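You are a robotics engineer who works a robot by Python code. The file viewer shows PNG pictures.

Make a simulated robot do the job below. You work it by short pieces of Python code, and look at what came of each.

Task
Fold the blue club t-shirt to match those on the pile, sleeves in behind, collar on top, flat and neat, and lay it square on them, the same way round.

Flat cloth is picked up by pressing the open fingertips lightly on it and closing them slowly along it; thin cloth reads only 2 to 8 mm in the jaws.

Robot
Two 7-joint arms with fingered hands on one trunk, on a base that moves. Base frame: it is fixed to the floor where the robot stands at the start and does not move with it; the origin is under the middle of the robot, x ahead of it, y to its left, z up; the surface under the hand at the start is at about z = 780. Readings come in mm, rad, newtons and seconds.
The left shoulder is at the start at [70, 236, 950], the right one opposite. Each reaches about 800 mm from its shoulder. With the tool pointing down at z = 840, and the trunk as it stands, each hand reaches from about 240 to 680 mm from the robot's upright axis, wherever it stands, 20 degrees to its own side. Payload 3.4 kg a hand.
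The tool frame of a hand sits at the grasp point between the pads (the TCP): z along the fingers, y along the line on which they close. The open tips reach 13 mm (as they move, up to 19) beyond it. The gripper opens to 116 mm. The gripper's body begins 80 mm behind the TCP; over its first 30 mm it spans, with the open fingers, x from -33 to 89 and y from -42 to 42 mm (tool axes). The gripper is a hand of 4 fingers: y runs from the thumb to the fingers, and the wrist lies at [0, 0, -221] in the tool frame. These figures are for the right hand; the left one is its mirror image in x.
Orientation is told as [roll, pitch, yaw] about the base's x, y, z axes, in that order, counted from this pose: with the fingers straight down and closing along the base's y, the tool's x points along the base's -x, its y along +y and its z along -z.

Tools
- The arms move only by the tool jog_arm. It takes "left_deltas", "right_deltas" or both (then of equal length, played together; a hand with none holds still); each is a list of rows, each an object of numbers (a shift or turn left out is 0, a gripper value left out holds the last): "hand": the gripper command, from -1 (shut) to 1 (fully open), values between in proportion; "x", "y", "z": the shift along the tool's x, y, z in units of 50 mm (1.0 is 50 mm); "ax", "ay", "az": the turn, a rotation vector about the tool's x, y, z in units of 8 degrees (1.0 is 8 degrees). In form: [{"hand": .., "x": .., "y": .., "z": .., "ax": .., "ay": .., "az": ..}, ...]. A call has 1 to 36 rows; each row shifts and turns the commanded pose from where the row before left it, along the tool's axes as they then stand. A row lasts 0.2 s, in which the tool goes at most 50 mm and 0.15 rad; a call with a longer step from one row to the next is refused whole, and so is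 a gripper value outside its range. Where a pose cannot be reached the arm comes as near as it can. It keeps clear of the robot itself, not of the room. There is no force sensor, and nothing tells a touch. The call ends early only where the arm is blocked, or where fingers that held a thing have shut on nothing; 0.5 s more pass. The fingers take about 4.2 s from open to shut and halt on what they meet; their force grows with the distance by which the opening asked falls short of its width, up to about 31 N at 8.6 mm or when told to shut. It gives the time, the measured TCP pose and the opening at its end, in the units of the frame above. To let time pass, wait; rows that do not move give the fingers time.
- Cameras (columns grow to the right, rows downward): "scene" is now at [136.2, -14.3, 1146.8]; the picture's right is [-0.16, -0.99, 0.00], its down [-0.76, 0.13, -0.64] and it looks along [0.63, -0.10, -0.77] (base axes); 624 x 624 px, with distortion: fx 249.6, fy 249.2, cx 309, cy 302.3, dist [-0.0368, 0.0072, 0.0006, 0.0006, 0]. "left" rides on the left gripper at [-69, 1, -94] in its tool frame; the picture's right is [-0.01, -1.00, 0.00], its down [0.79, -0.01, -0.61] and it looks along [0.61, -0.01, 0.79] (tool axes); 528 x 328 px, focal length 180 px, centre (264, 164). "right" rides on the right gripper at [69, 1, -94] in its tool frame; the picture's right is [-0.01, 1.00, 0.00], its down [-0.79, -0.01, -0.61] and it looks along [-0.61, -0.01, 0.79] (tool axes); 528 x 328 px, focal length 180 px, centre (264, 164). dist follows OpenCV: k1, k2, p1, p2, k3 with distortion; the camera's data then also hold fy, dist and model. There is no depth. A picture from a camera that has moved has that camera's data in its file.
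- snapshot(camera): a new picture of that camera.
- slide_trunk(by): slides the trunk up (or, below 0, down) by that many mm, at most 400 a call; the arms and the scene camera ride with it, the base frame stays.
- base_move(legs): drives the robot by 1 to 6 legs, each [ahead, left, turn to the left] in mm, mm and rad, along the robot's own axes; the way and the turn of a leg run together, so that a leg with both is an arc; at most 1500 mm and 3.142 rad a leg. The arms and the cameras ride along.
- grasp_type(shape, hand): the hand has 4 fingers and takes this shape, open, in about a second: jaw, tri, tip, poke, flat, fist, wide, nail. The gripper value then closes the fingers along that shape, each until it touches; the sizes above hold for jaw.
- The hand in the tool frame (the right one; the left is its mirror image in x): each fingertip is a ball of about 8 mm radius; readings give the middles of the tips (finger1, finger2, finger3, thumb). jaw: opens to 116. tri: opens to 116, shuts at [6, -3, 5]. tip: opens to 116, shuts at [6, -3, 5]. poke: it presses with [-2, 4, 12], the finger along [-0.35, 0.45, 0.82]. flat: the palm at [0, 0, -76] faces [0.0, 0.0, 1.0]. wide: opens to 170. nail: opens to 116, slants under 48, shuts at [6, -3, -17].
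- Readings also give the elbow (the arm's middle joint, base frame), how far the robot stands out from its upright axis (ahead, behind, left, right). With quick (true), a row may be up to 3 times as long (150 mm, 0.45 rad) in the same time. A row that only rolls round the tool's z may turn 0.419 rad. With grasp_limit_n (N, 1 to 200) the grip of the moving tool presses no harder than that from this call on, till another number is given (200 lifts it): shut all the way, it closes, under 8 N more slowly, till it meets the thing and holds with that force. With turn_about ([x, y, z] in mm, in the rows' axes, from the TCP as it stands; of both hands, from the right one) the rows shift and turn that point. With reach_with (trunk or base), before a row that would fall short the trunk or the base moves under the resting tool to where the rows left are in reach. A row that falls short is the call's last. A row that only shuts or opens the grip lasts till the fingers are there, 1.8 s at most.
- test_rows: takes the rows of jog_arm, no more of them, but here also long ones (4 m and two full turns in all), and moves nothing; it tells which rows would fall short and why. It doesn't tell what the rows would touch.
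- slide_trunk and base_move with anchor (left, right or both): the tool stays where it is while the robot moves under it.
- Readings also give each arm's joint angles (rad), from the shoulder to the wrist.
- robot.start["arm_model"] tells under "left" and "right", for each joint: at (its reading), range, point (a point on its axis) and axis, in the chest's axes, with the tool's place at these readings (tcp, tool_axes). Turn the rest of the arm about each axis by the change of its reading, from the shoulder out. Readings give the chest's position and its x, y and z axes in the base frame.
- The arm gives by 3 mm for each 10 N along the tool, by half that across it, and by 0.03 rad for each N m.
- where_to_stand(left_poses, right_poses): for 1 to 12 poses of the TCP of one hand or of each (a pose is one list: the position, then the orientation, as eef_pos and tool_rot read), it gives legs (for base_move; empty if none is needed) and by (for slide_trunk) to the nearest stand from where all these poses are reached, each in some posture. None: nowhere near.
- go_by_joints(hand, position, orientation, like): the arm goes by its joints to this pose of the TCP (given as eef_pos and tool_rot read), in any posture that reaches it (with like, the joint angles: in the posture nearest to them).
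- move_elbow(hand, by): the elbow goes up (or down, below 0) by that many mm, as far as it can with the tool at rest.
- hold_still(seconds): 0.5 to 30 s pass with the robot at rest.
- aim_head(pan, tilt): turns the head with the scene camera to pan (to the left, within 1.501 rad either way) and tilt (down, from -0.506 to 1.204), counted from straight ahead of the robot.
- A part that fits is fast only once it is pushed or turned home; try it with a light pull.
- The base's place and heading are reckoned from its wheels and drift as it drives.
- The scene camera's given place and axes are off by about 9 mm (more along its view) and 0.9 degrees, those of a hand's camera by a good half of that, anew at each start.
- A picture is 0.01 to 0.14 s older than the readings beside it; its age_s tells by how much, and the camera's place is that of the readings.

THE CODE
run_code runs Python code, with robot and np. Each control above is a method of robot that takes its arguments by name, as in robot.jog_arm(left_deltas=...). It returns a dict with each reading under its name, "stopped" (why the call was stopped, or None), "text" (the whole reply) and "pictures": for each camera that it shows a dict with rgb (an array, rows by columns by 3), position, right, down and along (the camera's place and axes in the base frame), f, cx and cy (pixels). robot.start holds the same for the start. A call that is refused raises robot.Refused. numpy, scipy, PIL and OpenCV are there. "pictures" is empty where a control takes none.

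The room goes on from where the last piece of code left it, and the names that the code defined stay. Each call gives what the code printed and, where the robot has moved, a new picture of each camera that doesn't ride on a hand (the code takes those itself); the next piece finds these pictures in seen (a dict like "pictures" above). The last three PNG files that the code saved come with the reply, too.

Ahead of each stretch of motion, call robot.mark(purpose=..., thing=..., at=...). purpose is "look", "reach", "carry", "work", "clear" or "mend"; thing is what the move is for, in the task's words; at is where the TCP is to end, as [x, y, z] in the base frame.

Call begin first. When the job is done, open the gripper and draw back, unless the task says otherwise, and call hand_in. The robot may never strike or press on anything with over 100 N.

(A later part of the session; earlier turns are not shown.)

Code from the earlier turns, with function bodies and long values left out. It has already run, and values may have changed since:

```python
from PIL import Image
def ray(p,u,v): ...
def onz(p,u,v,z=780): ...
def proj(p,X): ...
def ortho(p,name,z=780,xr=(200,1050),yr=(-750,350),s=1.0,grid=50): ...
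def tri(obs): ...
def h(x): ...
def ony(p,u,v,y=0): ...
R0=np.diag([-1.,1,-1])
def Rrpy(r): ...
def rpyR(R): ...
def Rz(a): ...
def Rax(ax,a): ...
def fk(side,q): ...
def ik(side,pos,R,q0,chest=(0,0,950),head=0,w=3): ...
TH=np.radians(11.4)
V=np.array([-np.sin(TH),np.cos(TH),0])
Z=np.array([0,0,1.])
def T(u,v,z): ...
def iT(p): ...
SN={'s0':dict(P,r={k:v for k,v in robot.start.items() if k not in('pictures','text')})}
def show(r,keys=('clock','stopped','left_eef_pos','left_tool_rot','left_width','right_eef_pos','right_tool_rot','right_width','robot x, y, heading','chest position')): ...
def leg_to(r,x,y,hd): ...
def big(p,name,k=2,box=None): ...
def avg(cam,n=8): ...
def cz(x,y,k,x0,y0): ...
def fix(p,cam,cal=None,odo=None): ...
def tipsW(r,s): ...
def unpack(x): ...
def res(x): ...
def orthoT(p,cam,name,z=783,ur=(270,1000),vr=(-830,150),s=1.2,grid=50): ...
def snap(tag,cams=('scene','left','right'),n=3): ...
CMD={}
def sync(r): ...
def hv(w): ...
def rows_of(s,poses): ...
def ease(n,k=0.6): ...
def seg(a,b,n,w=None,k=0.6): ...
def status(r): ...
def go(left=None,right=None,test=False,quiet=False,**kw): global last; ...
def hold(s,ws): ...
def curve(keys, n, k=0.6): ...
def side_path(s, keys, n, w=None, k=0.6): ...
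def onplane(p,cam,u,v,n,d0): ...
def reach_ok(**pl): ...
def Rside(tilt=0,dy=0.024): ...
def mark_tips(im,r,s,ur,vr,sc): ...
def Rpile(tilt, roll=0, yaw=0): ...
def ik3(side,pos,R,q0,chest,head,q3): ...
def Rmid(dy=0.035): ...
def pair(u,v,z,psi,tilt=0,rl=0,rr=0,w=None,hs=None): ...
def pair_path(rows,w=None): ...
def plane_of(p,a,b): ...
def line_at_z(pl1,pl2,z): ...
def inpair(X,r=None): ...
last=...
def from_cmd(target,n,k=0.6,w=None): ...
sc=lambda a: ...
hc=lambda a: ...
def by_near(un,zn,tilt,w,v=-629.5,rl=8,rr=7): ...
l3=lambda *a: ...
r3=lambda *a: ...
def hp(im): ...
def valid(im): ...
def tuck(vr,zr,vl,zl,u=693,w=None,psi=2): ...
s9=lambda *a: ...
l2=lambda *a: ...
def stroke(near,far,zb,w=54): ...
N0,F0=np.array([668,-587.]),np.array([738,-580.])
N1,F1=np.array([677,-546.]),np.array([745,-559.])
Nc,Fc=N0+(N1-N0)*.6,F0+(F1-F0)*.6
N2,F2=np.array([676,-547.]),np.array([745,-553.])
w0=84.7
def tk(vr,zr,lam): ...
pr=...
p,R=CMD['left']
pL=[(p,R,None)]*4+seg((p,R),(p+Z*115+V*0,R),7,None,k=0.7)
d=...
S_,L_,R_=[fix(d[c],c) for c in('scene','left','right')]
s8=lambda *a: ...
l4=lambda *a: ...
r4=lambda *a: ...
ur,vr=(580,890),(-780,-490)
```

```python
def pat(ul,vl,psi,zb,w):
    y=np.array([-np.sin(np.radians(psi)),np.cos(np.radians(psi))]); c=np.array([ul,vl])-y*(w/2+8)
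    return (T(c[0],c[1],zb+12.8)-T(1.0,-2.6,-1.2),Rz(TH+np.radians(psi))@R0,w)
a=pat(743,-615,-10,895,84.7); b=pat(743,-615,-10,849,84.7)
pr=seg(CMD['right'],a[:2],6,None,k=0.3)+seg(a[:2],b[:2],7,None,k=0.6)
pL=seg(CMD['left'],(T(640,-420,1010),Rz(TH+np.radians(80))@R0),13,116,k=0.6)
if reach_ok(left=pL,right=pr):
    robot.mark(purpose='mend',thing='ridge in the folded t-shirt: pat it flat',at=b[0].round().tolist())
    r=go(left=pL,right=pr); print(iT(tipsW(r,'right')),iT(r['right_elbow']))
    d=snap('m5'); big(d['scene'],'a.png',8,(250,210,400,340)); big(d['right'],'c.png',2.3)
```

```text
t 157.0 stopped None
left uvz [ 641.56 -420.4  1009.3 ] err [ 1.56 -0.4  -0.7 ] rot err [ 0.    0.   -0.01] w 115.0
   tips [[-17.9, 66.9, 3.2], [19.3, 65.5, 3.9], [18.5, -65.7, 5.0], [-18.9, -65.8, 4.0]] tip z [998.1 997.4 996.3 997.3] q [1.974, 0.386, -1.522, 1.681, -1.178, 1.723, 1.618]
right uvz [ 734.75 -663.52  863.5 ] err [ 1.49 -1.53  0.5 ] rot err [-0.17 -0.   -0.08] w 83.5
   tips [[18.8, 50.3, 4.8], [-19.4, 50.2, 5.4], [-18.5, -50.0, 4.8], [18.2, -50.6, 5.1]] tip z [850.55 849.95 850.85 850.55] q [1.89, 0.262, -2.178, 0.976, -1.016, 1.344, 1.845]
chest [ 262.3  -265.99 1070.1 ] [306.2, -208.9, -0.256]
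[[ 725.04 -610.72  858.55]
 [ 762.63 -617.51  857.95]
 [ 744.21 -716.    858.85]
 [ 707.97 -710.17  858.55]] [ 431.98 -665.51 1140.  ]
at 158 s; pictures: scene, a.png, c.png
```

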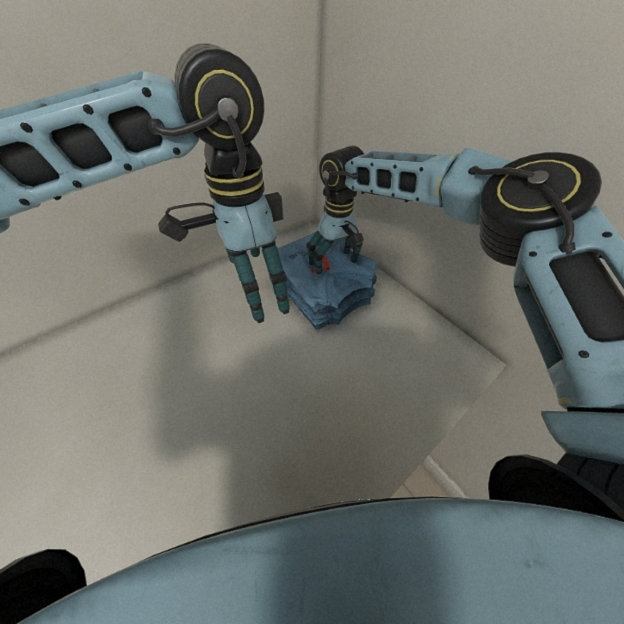

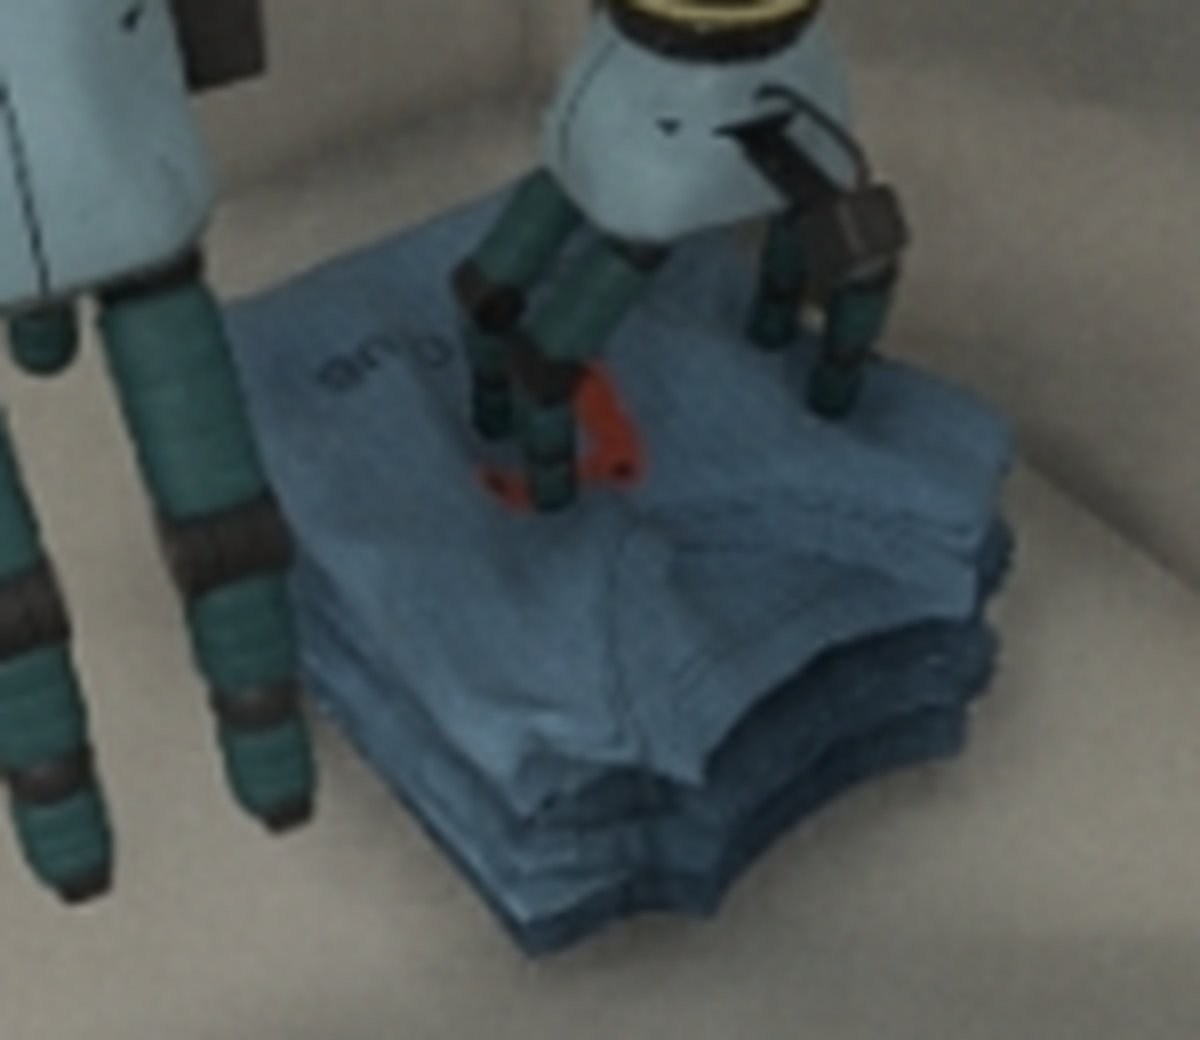

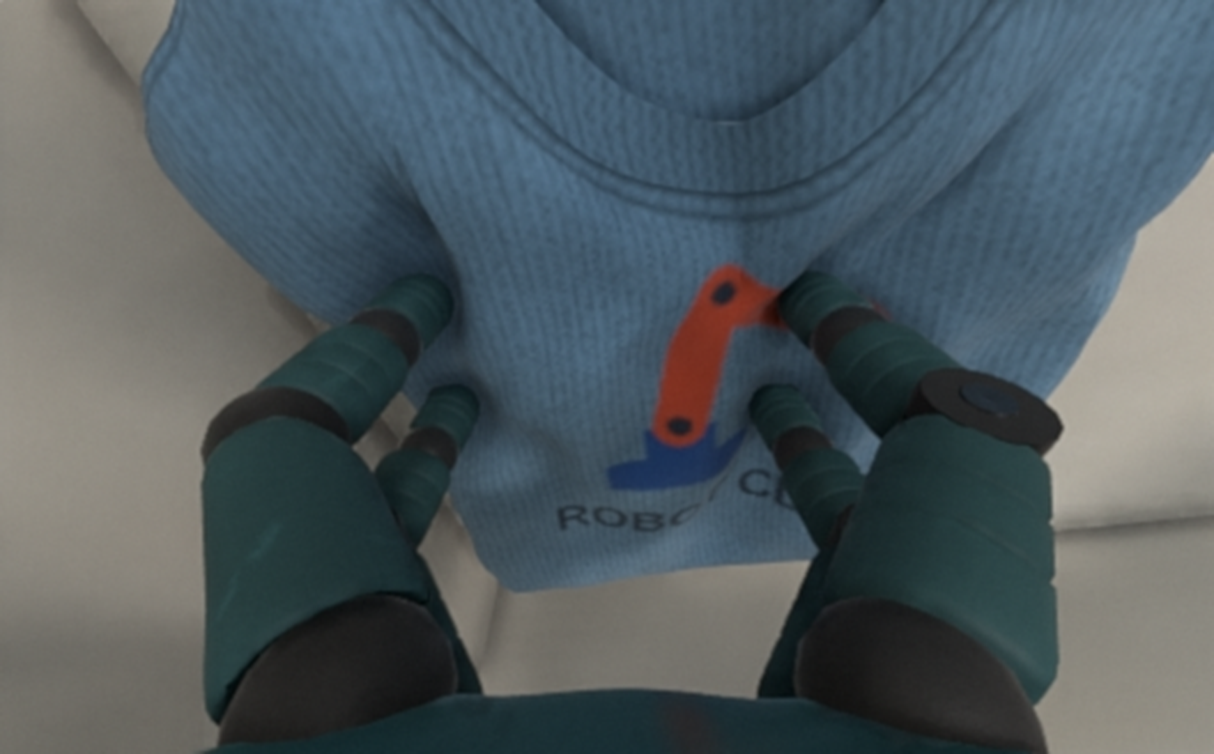

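```python
status(last)
print({k:(np.round(iT(v[0]),1) if False else None) for k,v in CMD.items()})
print(CMD)
```

```text
t 157.0 stopped None
left uvz [ 641.56 -420.4  1009.3 ] err [ 1.56 -0.4  -0.7 ] rot err [ 0.    0.   -0.01] w 115.0
   tips [[-17.9, 66.9, 3.2], [19.3, 65.5, 3.9], [18.5, -65.7, 5.0], [-18.9, -65.8, 4.0]] tip z [998.1 997.4 996.3 997.3] q [1.974, 0.386, -1.522, 1.681, -1.178, 1.723, 1.618]
right uvz [ 734.75 -663.52  863.5 ] err [ 1.49 -1.53  0.5 ] rot err [-0.17 -0.   -0.08] w 83.5
   tips [[18.8, 50.3, 4.8], [-19.4, 50.2, 5.4], [-18.5, -50.0, 4.8], [18.2, -50.6, 5.1]] tip z [850.55 849.95 850.85 850.55] q [1.89, 0.262, -2.178, 0.976, -1.016, 1.344, 1.845]
chest [ 262.3  -265.99 1070.1 ] [306.2, -208.9, -0.256]
{'left': None, 'right': None}
{'left': (array([ 710.39, -285.21, 1010.  ]), array([[ 0.02, -1.  ,  0.  ],
       [-1.  , -0.02, -0.  ],
       [ 0.  ,  0.  , -1.  ]])), 'right': (array([ 849.64, -503.99,  863.  ]), array([[-1.  , -0.02,  0.  ],
       [-0.02,  1.  ,  0.  ],
       [-0.  ,  0.  , -1.  ]]))}
at 158 s; pictures: none, as the robot has not moved
```

```python
a=CMD['right']
b=(a[0]+np.array([0,0,115.]),a[1])
p=seg(a,b,5,None)
print([np.round(iT(x[0]),0) for x in p])
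print(reach_ok(right=p))
robot.mark(purpose='clear',thing='blue club t-shirt',at=[float(x) for x in b[0]])
r=go(right=p)
d=snap('pat_end',n=4)
big(d['scene'],'a.png',8,(250,210,400,340))
big(d['right'],'b.png',2)
big(d['left'],'c.png',2)
```

```text
[array([ 733., -662.,  879.]), array([ 733., -662.,  906.]), array([ 733., -662.,  935.]), array([ 733., -662.,  962.]), array([ 733., -662.,  978.])]
True
t 159.8 stopped None
left uvz [ 641.66 -420.42 1008.9 ] err [ 1.66 -0.42 -1.1 ] rot err [ 0.11  0.   -0.01] w 115.0
   tips [[-17.9, 66.9, 3.2], [19.3, 65.5, 3.9], [18.5, -65.7, 5.0], [-18.9, -65.8, 4.0]] tip z [997.74 996.96 995.86 996.94] q [1.974, 0.386, -1.522, 1.682, -1.176, 1.723, 1.618]
right uvz [ 734.79 -663.83  976.6 ] err [ 1.53 -1.85 -1.4 ] rot err [-0.11 -0.   -0.08] w 83.5
   tips [[19.8, 50.2, 4.4], [-19.4, 50.2, 5.4], [-18.5, -50.0, 4.8], [18.2, -50.6, 5.1]] tip z [964.1 963.1 963.9 963.6] q [2.03, 0.218, -2.101, 0.829, -0.967, 1.588, 1.784]
chest [ 262.75 -266.29 1070.  ] [306.2, -208.9, -0.256]
at 160 s; pictures: scene, a.png, b.png, c.png
```

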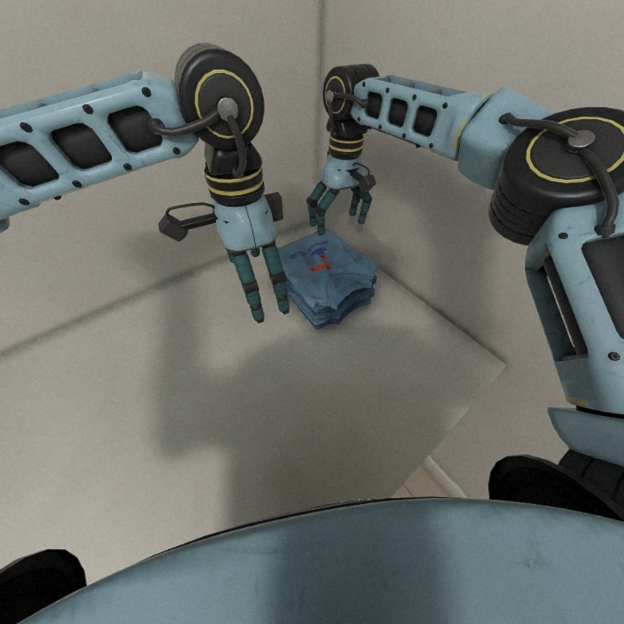

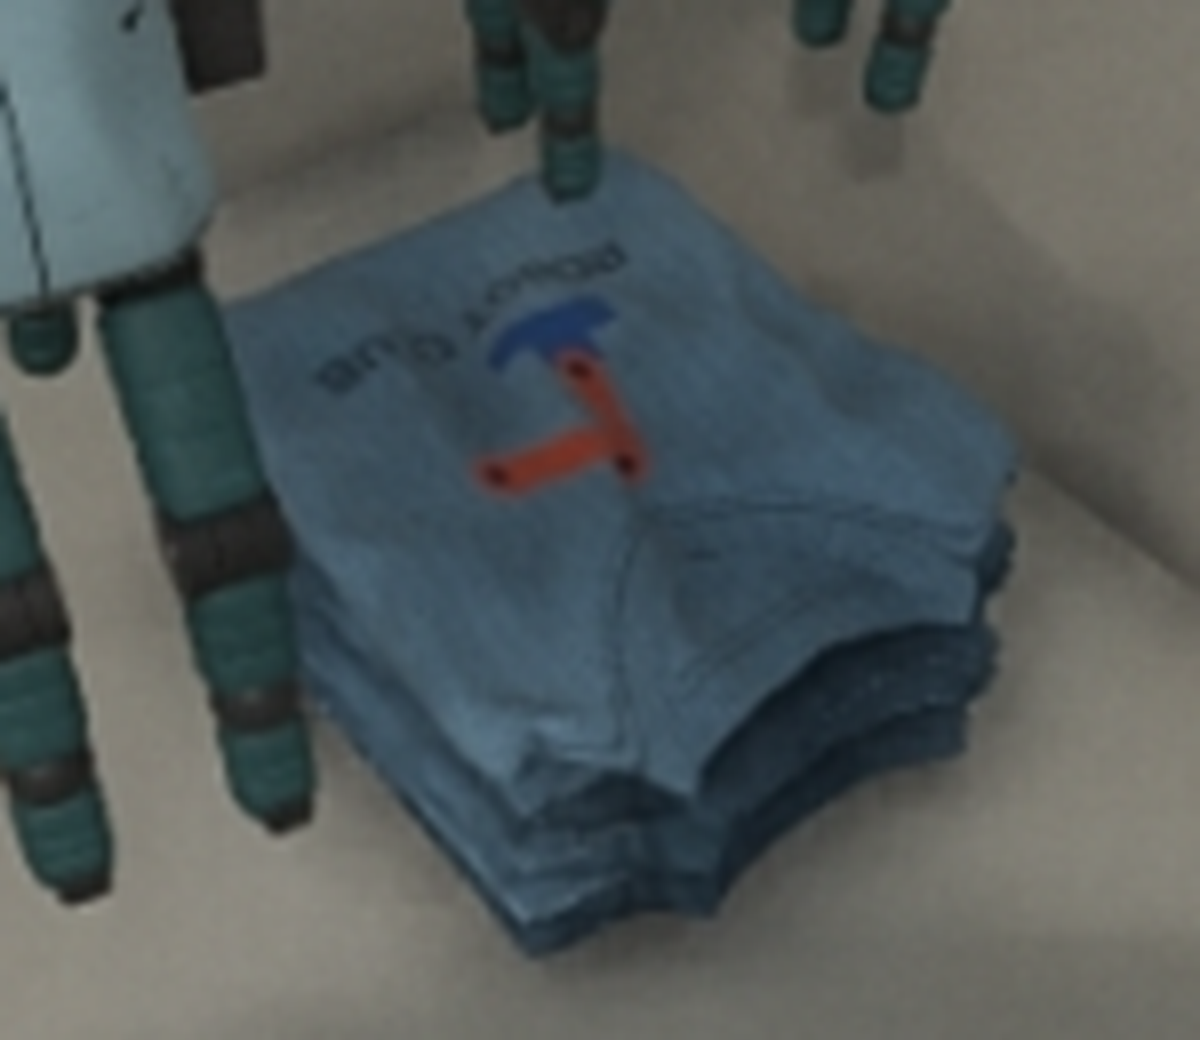

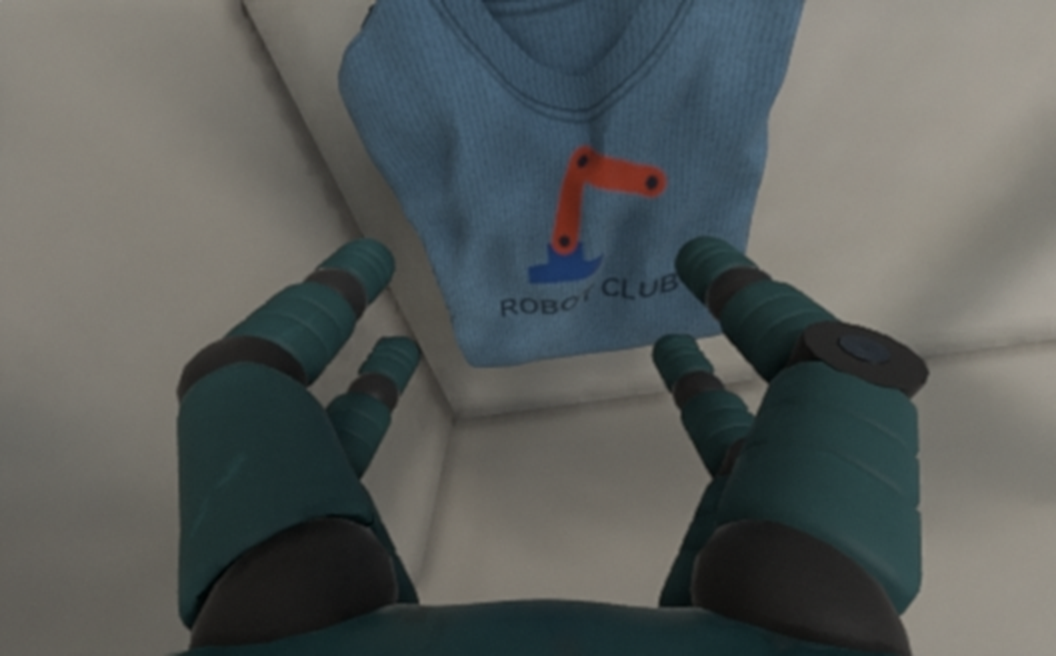

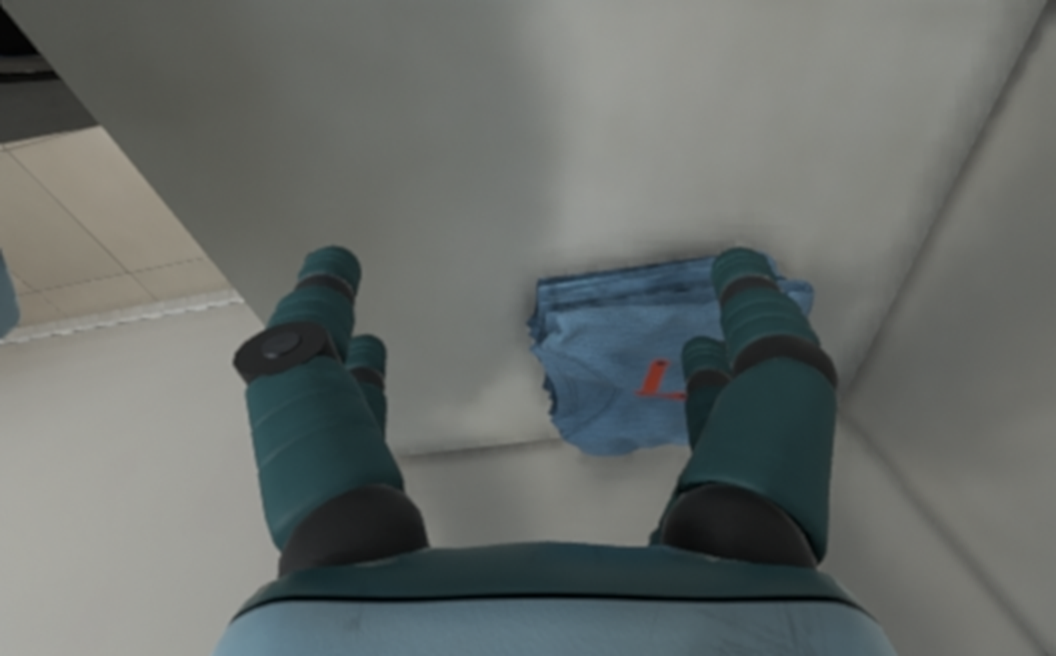

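```python
d=SN['pat_end']
S=fix(d['scene'],'scene'); Rr=fix(d['right'],'right'); L=fix(d['left'],'left')
def s8(x,y): return cz(x,y,8,250,210)
def r2(x,y): return cz(x,y,2,0,0)
pts={'elbow dot':((626,464),(583,161)),'tip dot':((497,474),(652,183)),'base dot':((578,370),(564,241)),'V':((642,510),(590,120)),'R':((618,252),(506,309)),'B':((328,385),(670,283)),'far right':((615,150),(472,366)),'right shoulder':((1015,445),(340,85))}
for k,(a,b) in pts.items():
    X,e=tri([(S,*s8(*a)),(Rr,*r2(*b))]); print(k,iT(X),e)
orthoT(d['scene'],'scene','a.png',z=862,ur=(560,900),vr=(-800,-480),s=2.5,grid=50)
orthoT(d['right'],'right','b.png',z=862,ur=(560,900),vr=(-800,-480),s=2.5,grid=50)
big(d['left'],'c.png',7,(250,115,420,240))
```

```text
elbow dot [ 719.24 -633.66  859.2 ] [[0.0, -0.0], [0.0, 0.0]]
tip dot [ 736.87 -597.33  860.9 ] [[-0.0, -0.0], [-0.0, -0.0]]
base dot [ 763.56 -649.13  858.4 ] [[0.1, 0.0], [0.1, 0.1]]
V [ 701.89 -627.62  856.3 ] [[0.4, 0.1], [0.7, 0.8]]
R [ 803.71 -695.38  861.5 ] [[-0.3, -0.3], [-0.4, -0.7]]
B [ 808.28 -581.64  854.  ] [[-0.0, -0.1], [-0.1, -0.1]]
far right [ 854.62 -734.31  858.9 ] [[-0.2, -0.3], [-0.3, -0.5]]
right shoulder [ 664.4  -750.84  847.8 ] [[0.2, -0.1], [0.5, 0.2]]
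at 160 s; pictures: a.png, b.png, c.png
```

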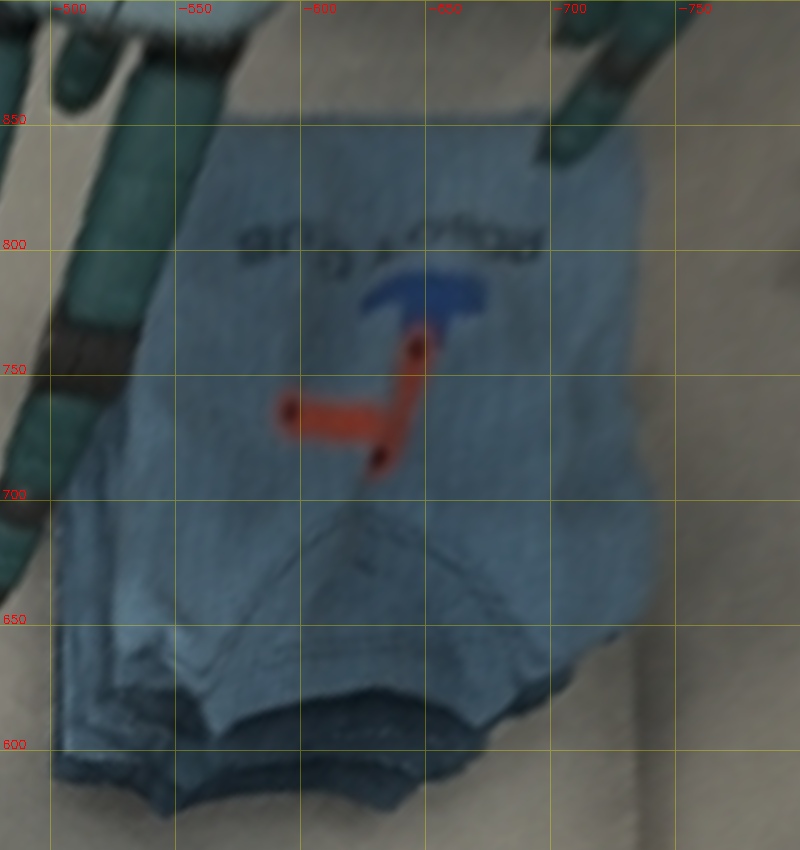

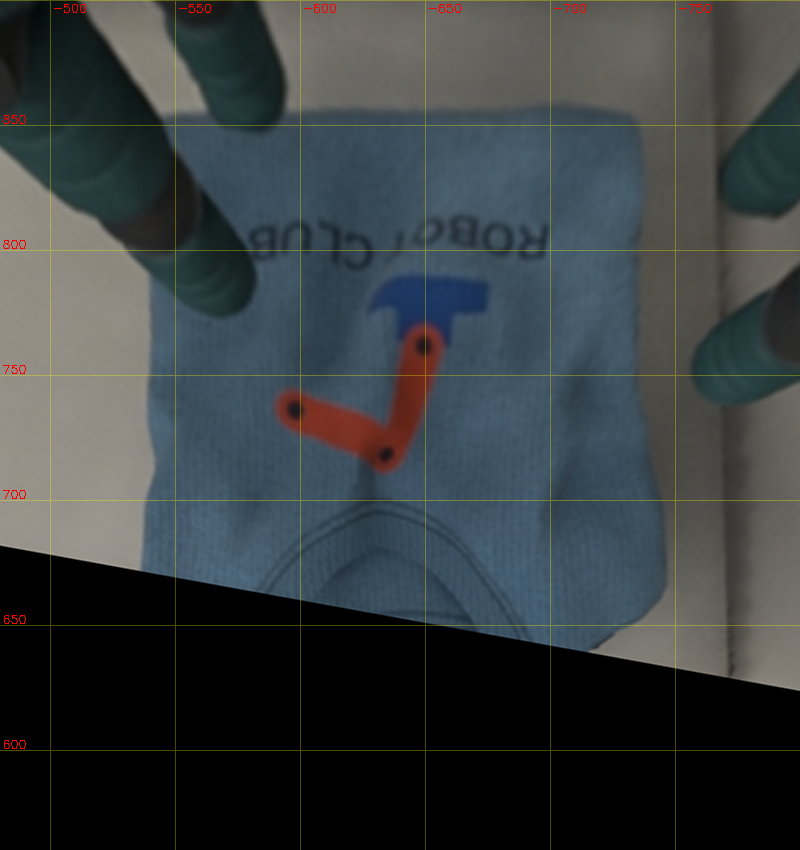

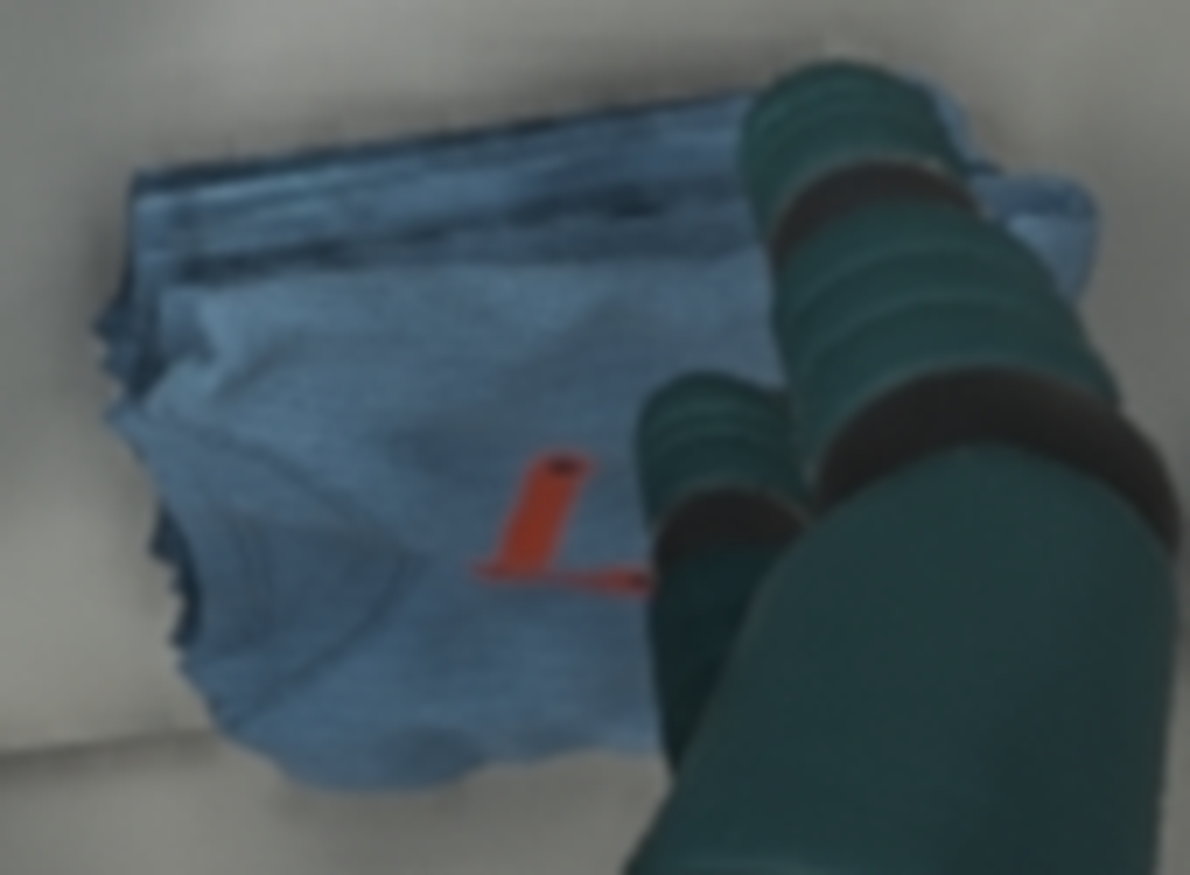

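```python
import cv2
from scipy import ndimage as ndi
us=np.arange(600,870,1.0); vs=np.arange(-760,-520,1.0)
UU,VV=np.meshgrid(us,vs,indexing='ij')
def samp(p,z):
    X=np.stack([UU,VV,np.full_like(UU,z)],-1).reshape(-1,3)@Rz(TH).T
    B=np.array([p['right'],p['down'],p['along']])
    c=(X-np.array(p['position']))@B.T
    x=c[:,0]/c[:,2]; y=c[:,1]/c[:,2]
    fx=p['f']; fy=p.get('fy',fx)
    if p.get('dist') is not None:
        k1,k2,p1,p2,k3=p['dist']; r2_=x*x+y*y; f=1+k1*r2_+k2*r2_**2+k3*r2_**3
        x,y=x*f+2*p1*x*y+p2*(r2_+2*x*x), y*f+p1*(r2_+2*y*y)+2*p2*x*y
    mx=(fx*x+p['cx']).reshape(UU.shape).astype(np.float32); my=(fy*y+p['cy']).reshape(UU.shape).astype(np.float32)
    return cv2.remap(np.asarray(p['rgb'],np.float32),mx,my,cv2.INTER_LINEAR)
print(np.round(T(700,-600,0),1), np.round(Rz(TH)@[700,-600,0],1))
# letters of the print, one by one
big(d['scene'],'a.png',16,(280,230,340,280))
big(d['right'],'b.png',7,(230,60,360,170))
```

```text
[ 804.8 -449.8    0. ] [ 804.8 -449.8    0. ]
at 160 s; pictures: a.png, b.png
```

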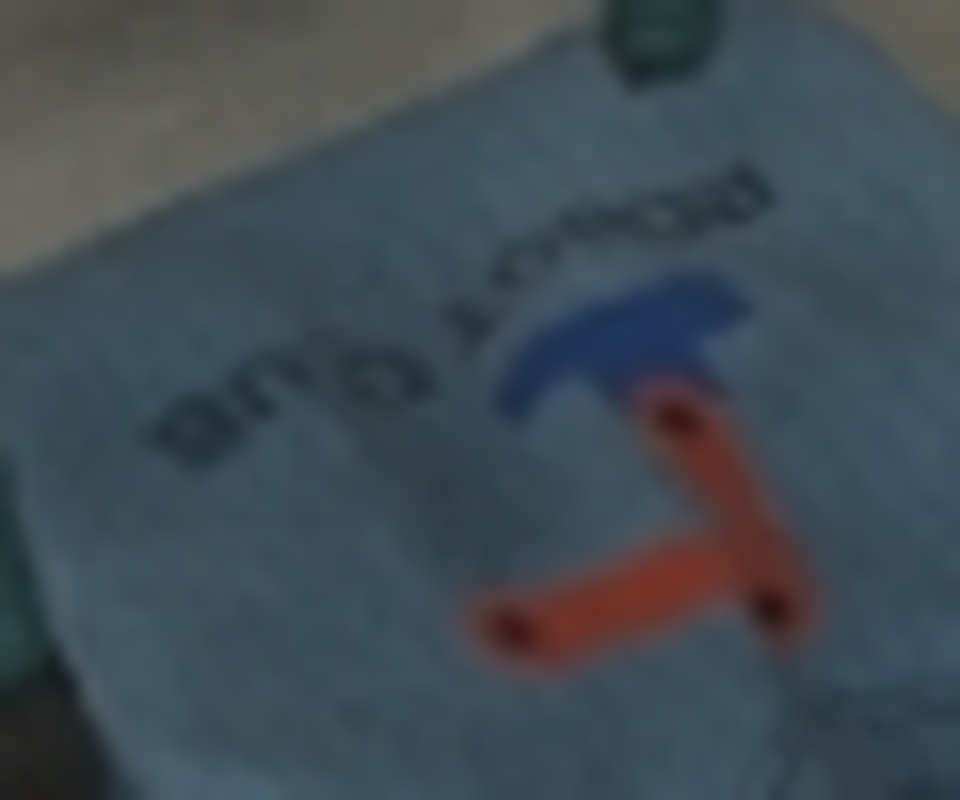

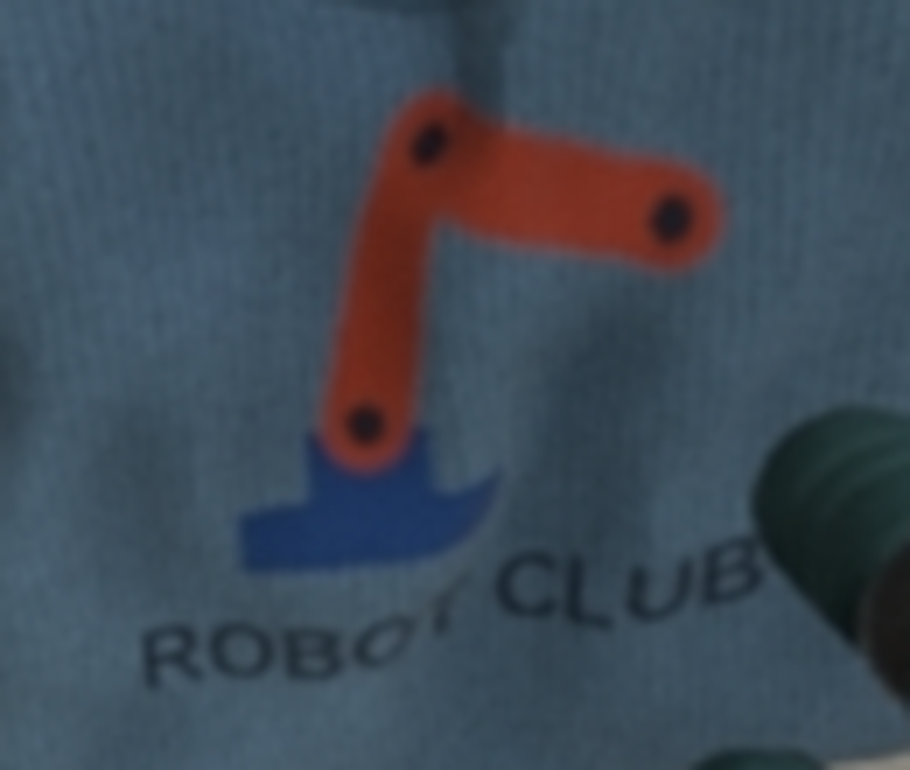

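```python
def s16(x,y): return cz(x,y,16,280,230)
def r7(x,y): return cz(x,y,7,230,60)
pts={'R':((735,195),(165,655)),'O':((660,215),(240,650)),'B':((590,228),(312,655)),'O2':((530,268),(385,648)),'T':((470,325),(445,608)),'C':((395,385),(525,585)),'U':((270,380),(660,590)),'B2':((190,435),(730,570)),'base L':((510,410),(497,475)),'base R':((735,295),(245,545))}
for k,(a,b) in pts.items():
    X,e=tri([(S,*s16(*a)),(Rr,*r7(*b))]); print(k,iT(X),e)
# dense: scene+right, band-passed NCC
zs=np.arange(844,886,1.0); sc=[]
def bp(im):
    g=im@np.array([.5,.3,.2]); g=np.log(g+5)
    return ndi.gaussian_filter(g,2.0)-ndi.gaussian_filter(g,9)
for z in zs:
    A=bp(samp(S,z)); B=bp(samp(Rr,z)); w=9
    sc.append(ndi.gaussian_filter(A*B,w)/np.sqrt(ndi.gaussian_filter(A*A,w)*ndi.gaussian_filter(B*B,w)+1e-12))
sc=np.array(sc); best=zs[sc.argmax(0)]; q=sc.max(0)
print('     '+' '.join('%5d'%v for v in vs[::-1][25:215:15]))
for i in range(245,55,-15):
    print('%4d '%us[i]+' '.join(('%5d'%best[i,::-1][j] if q[i,::-1][j]>0.7 else '    .') for j in range(25,215,15)))
```

```text
R [ 806.85 -694.99  856.5 ] [[0.1, 0.0], [0.1, 0.2]]
O [ 807.44 -679.4   858.4 ] [[0.2, 0.1], [0.2, 0.4]]
B [ 808.95 -665.32  861.  ] [[0.1, 0.0], [0.1, 0.2]]
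O2 [ 808.7 -651.4  860.3] [[-0.3, -0.3], [-0.4, -0.7]]
T [ 806.05 -638.21  855.1 ] [[-0.0, -0.1], [-0.0, -0.1]]
C [ 805.43 -622.07  850.9 ] [[-0.2, -0.2], [-0.2, -0.5]]
U [ 804.84 -598.18  862.6 ] [[0.1, 0.1], [0.1, 0.2]]
B2 [ 806.36 -583.6   857.1 ] [[0.1, 0.1], [0.1, 0.3]]
base L [ 777.07 -626.66  861.2 ] [[0.4, 0.3], [0.5, 0.8]]
base R [ 781.54 -674.28  861.2 ] [[-0.1, -0.1], [-0.1, -0.2]]
      -546  -561  -576  -591  -606  -621  -636  -651  -666  -681  -696  -711  -726
 845     .     .     .     .     .   855   855   856   856   853     .     .     .
 830     .     .     .     .   859     .     .   862   861   858     .     .     .
 815     .     .     .     .     .   853     .   865   863   861   858   856     .
 800     .     .     .     .     .   853   869   866   864   861   859   859   859
 785     .     .     .     .     .     .   868   865   862   861   860     .     .
 770     .     .     .     .   858     .   866   861   861   862   861     .     .
 755     .     .     .   860   860   863     .   859   859   864   864   862     .
 740     .     .     .   860   860   863     .     .   859   866   865   864     .
 725     .     .     .   860   860   862   860   860   860   868   867   865     .
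 710     .     .   859     .   861   860   860   858   856   867   867   865     .
 695     .     .     .     .     .   858   856   854     .   868   868   867     .
 680     .     .     .     .     .     .     .     .     .     .   868     .     .
 665     .     .     .     .     .     .     .     .     .     .     .     .     .
at 160 s; pictures: none, as the robot has not moved
```

```python
a=CMD['right']
b=(a[0]+np.array([0,0,32.]),a[1])
p=seg(a,b,6,116)
print(reach_ok(right=p))
h=last['robot x, y, heading'][2]
end=b[0]-200*np.array([np.cos(h),np.sin(h),0])
robot.mark(purpose='clear',thing='blue club t-shirt',at=[float(x) for x in end])
r=go(right=p)
r=robot.base_move(legs=[[-200,0,0]]); last=r; sync(r); status(r)
d=snap('final',n=4)
big(d['right'],'b.png',2)
big(d['left'],'c.png',2)
big(d['scene'],'a.png',5,(210,150,410,320))
```

```text
True
t 161.7 stopped None
left uvz [ 641.76 -420.44 1008.8 ] err [ 1.76 -0.44 -1.2 ] rot err [ 0.11  0.   -0.01] w 115.0
   tips [[-17.9, 66.9, 3.2], [19.3, 65.5, 3.9], [18.5, -65.7, 5.0], [-18.9, -65.8, 4.0]] tip z [997.64 996.86 995.76 996.84] q [1.974, 0.386, -1.522, 1.682, -1.176, 1.723, 1.618]
right uvz [ 734.9  -663.75 1009.1 ] err [ 1.65 -1.77 -0.9 ] rot err [-0.11 -0.   -0.08] w 116.0
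   tips [[19.0, 66.1, 4.7], [-18.7, 65.9, 5.3], [-19.5, -66.4, 5.6], [17.9, -65.9, 5.0]] tip z [996.27 995.67 995.63 996.23] q [2.054, 0.176, -2.082, 0.726, -0.958, 1.672, 1.747]
chest [ 262.85 -266.31 1070.  ] [306.2, -208.9, -0.256]
t 163.7 stopped None
left uvz [ 460.47 -331.96 1009.6 ] err [0. 0. 0.] rot err [0. 0. 0.] w 115.0
   tips [[-17.9, 66.9, 3.2], [19.3, 65.5, 3.9], [18.5, -65.7, 5.0], [-18.9, -65.8, 4.0]] tip z [998.27 997.57 996.73 997.73] q [1.974, 0.387, -1.52, 1.684, -1.176, 1.723, 1.62]
right uvz [ 554.2  -575.39 1010.  ] err [0. 0. 0.] rot err [0. 0. 0.] w 116.0
   tips [[19.0, 66.1, 4.7], [-18.7, 65.9, 5.3], [-19.5, -66.4, 5.6], [17.9, -65.9, 5.0]] tip z [997.13 996.61 996.57 997.1 ] q [2.056, 0.178, -2.082, 0.728, -0.958, 1.67, 1.747]
chest [  81.42 -178.52 1070.1 ] [112.5, -156.0, -0.257]
at 164 s; pictures: scene, b.png, c.png, a.png
```

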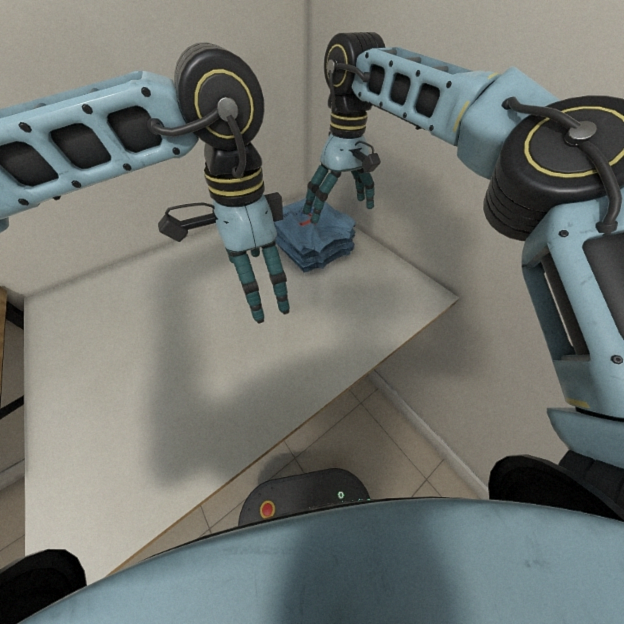

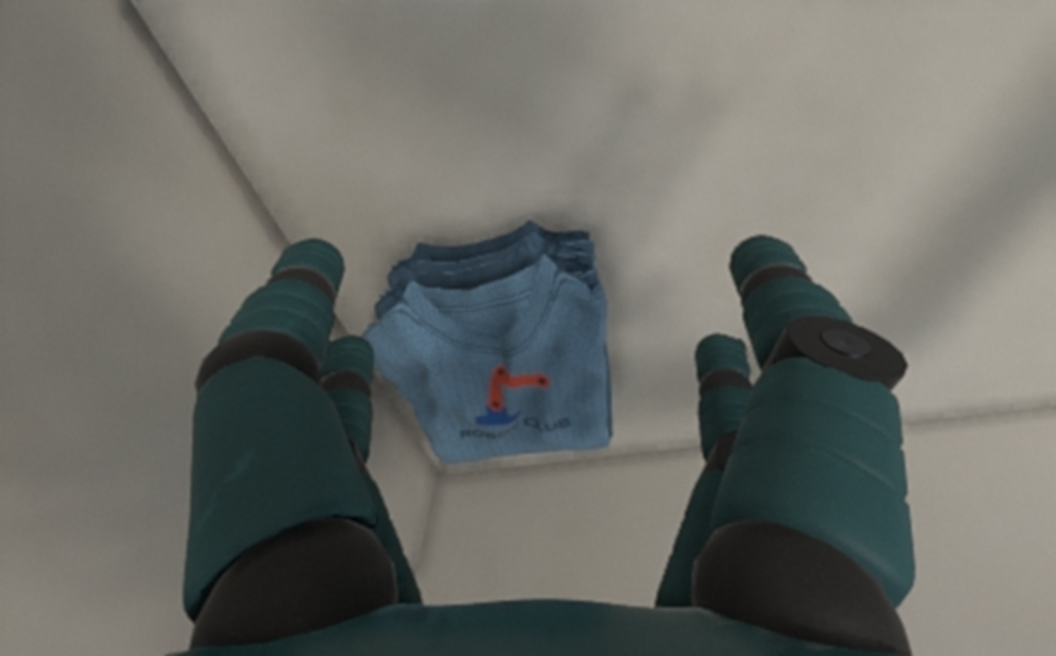

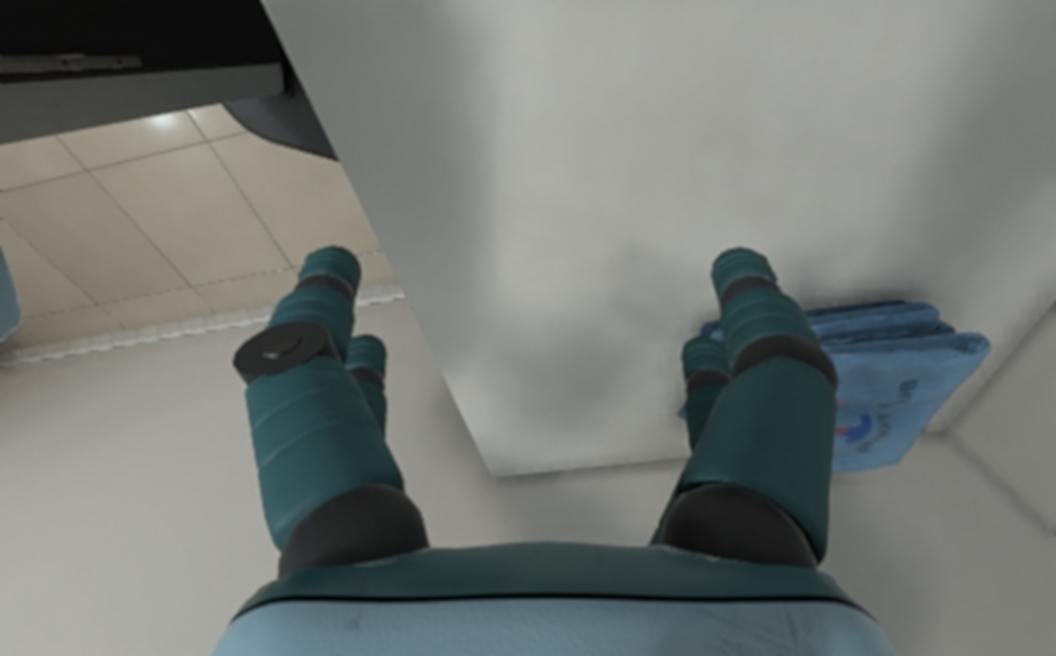

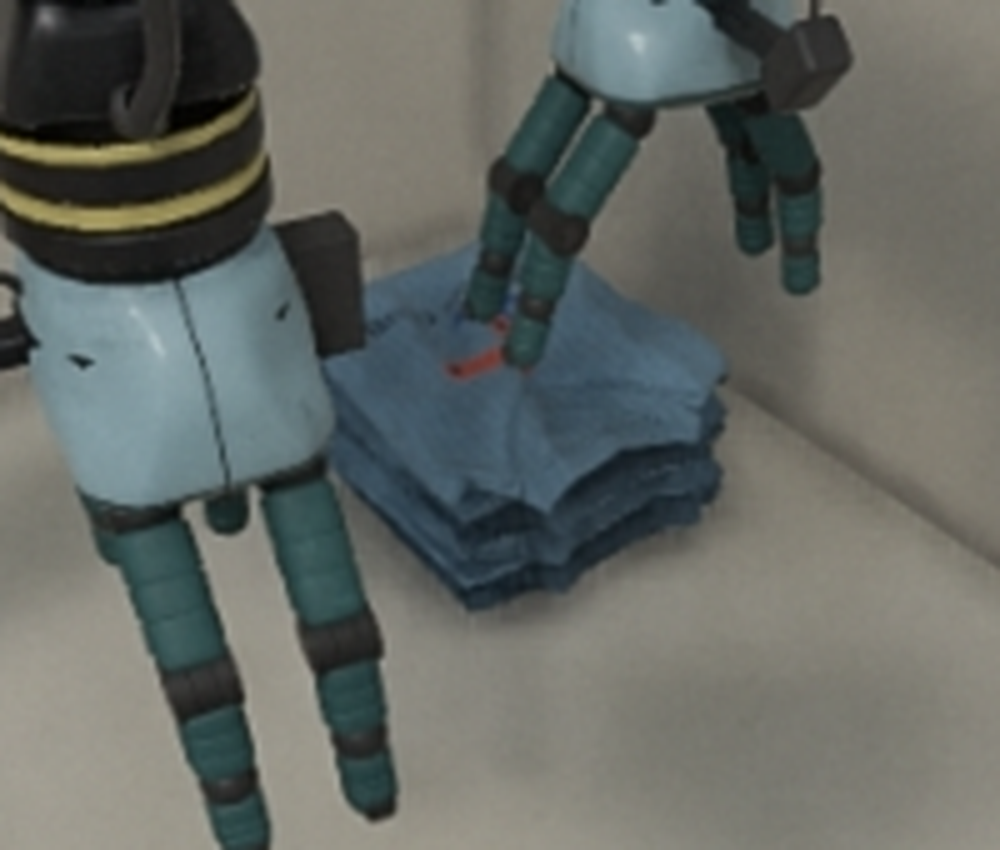

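Request:
hand_in()

```text
Handed in.
```

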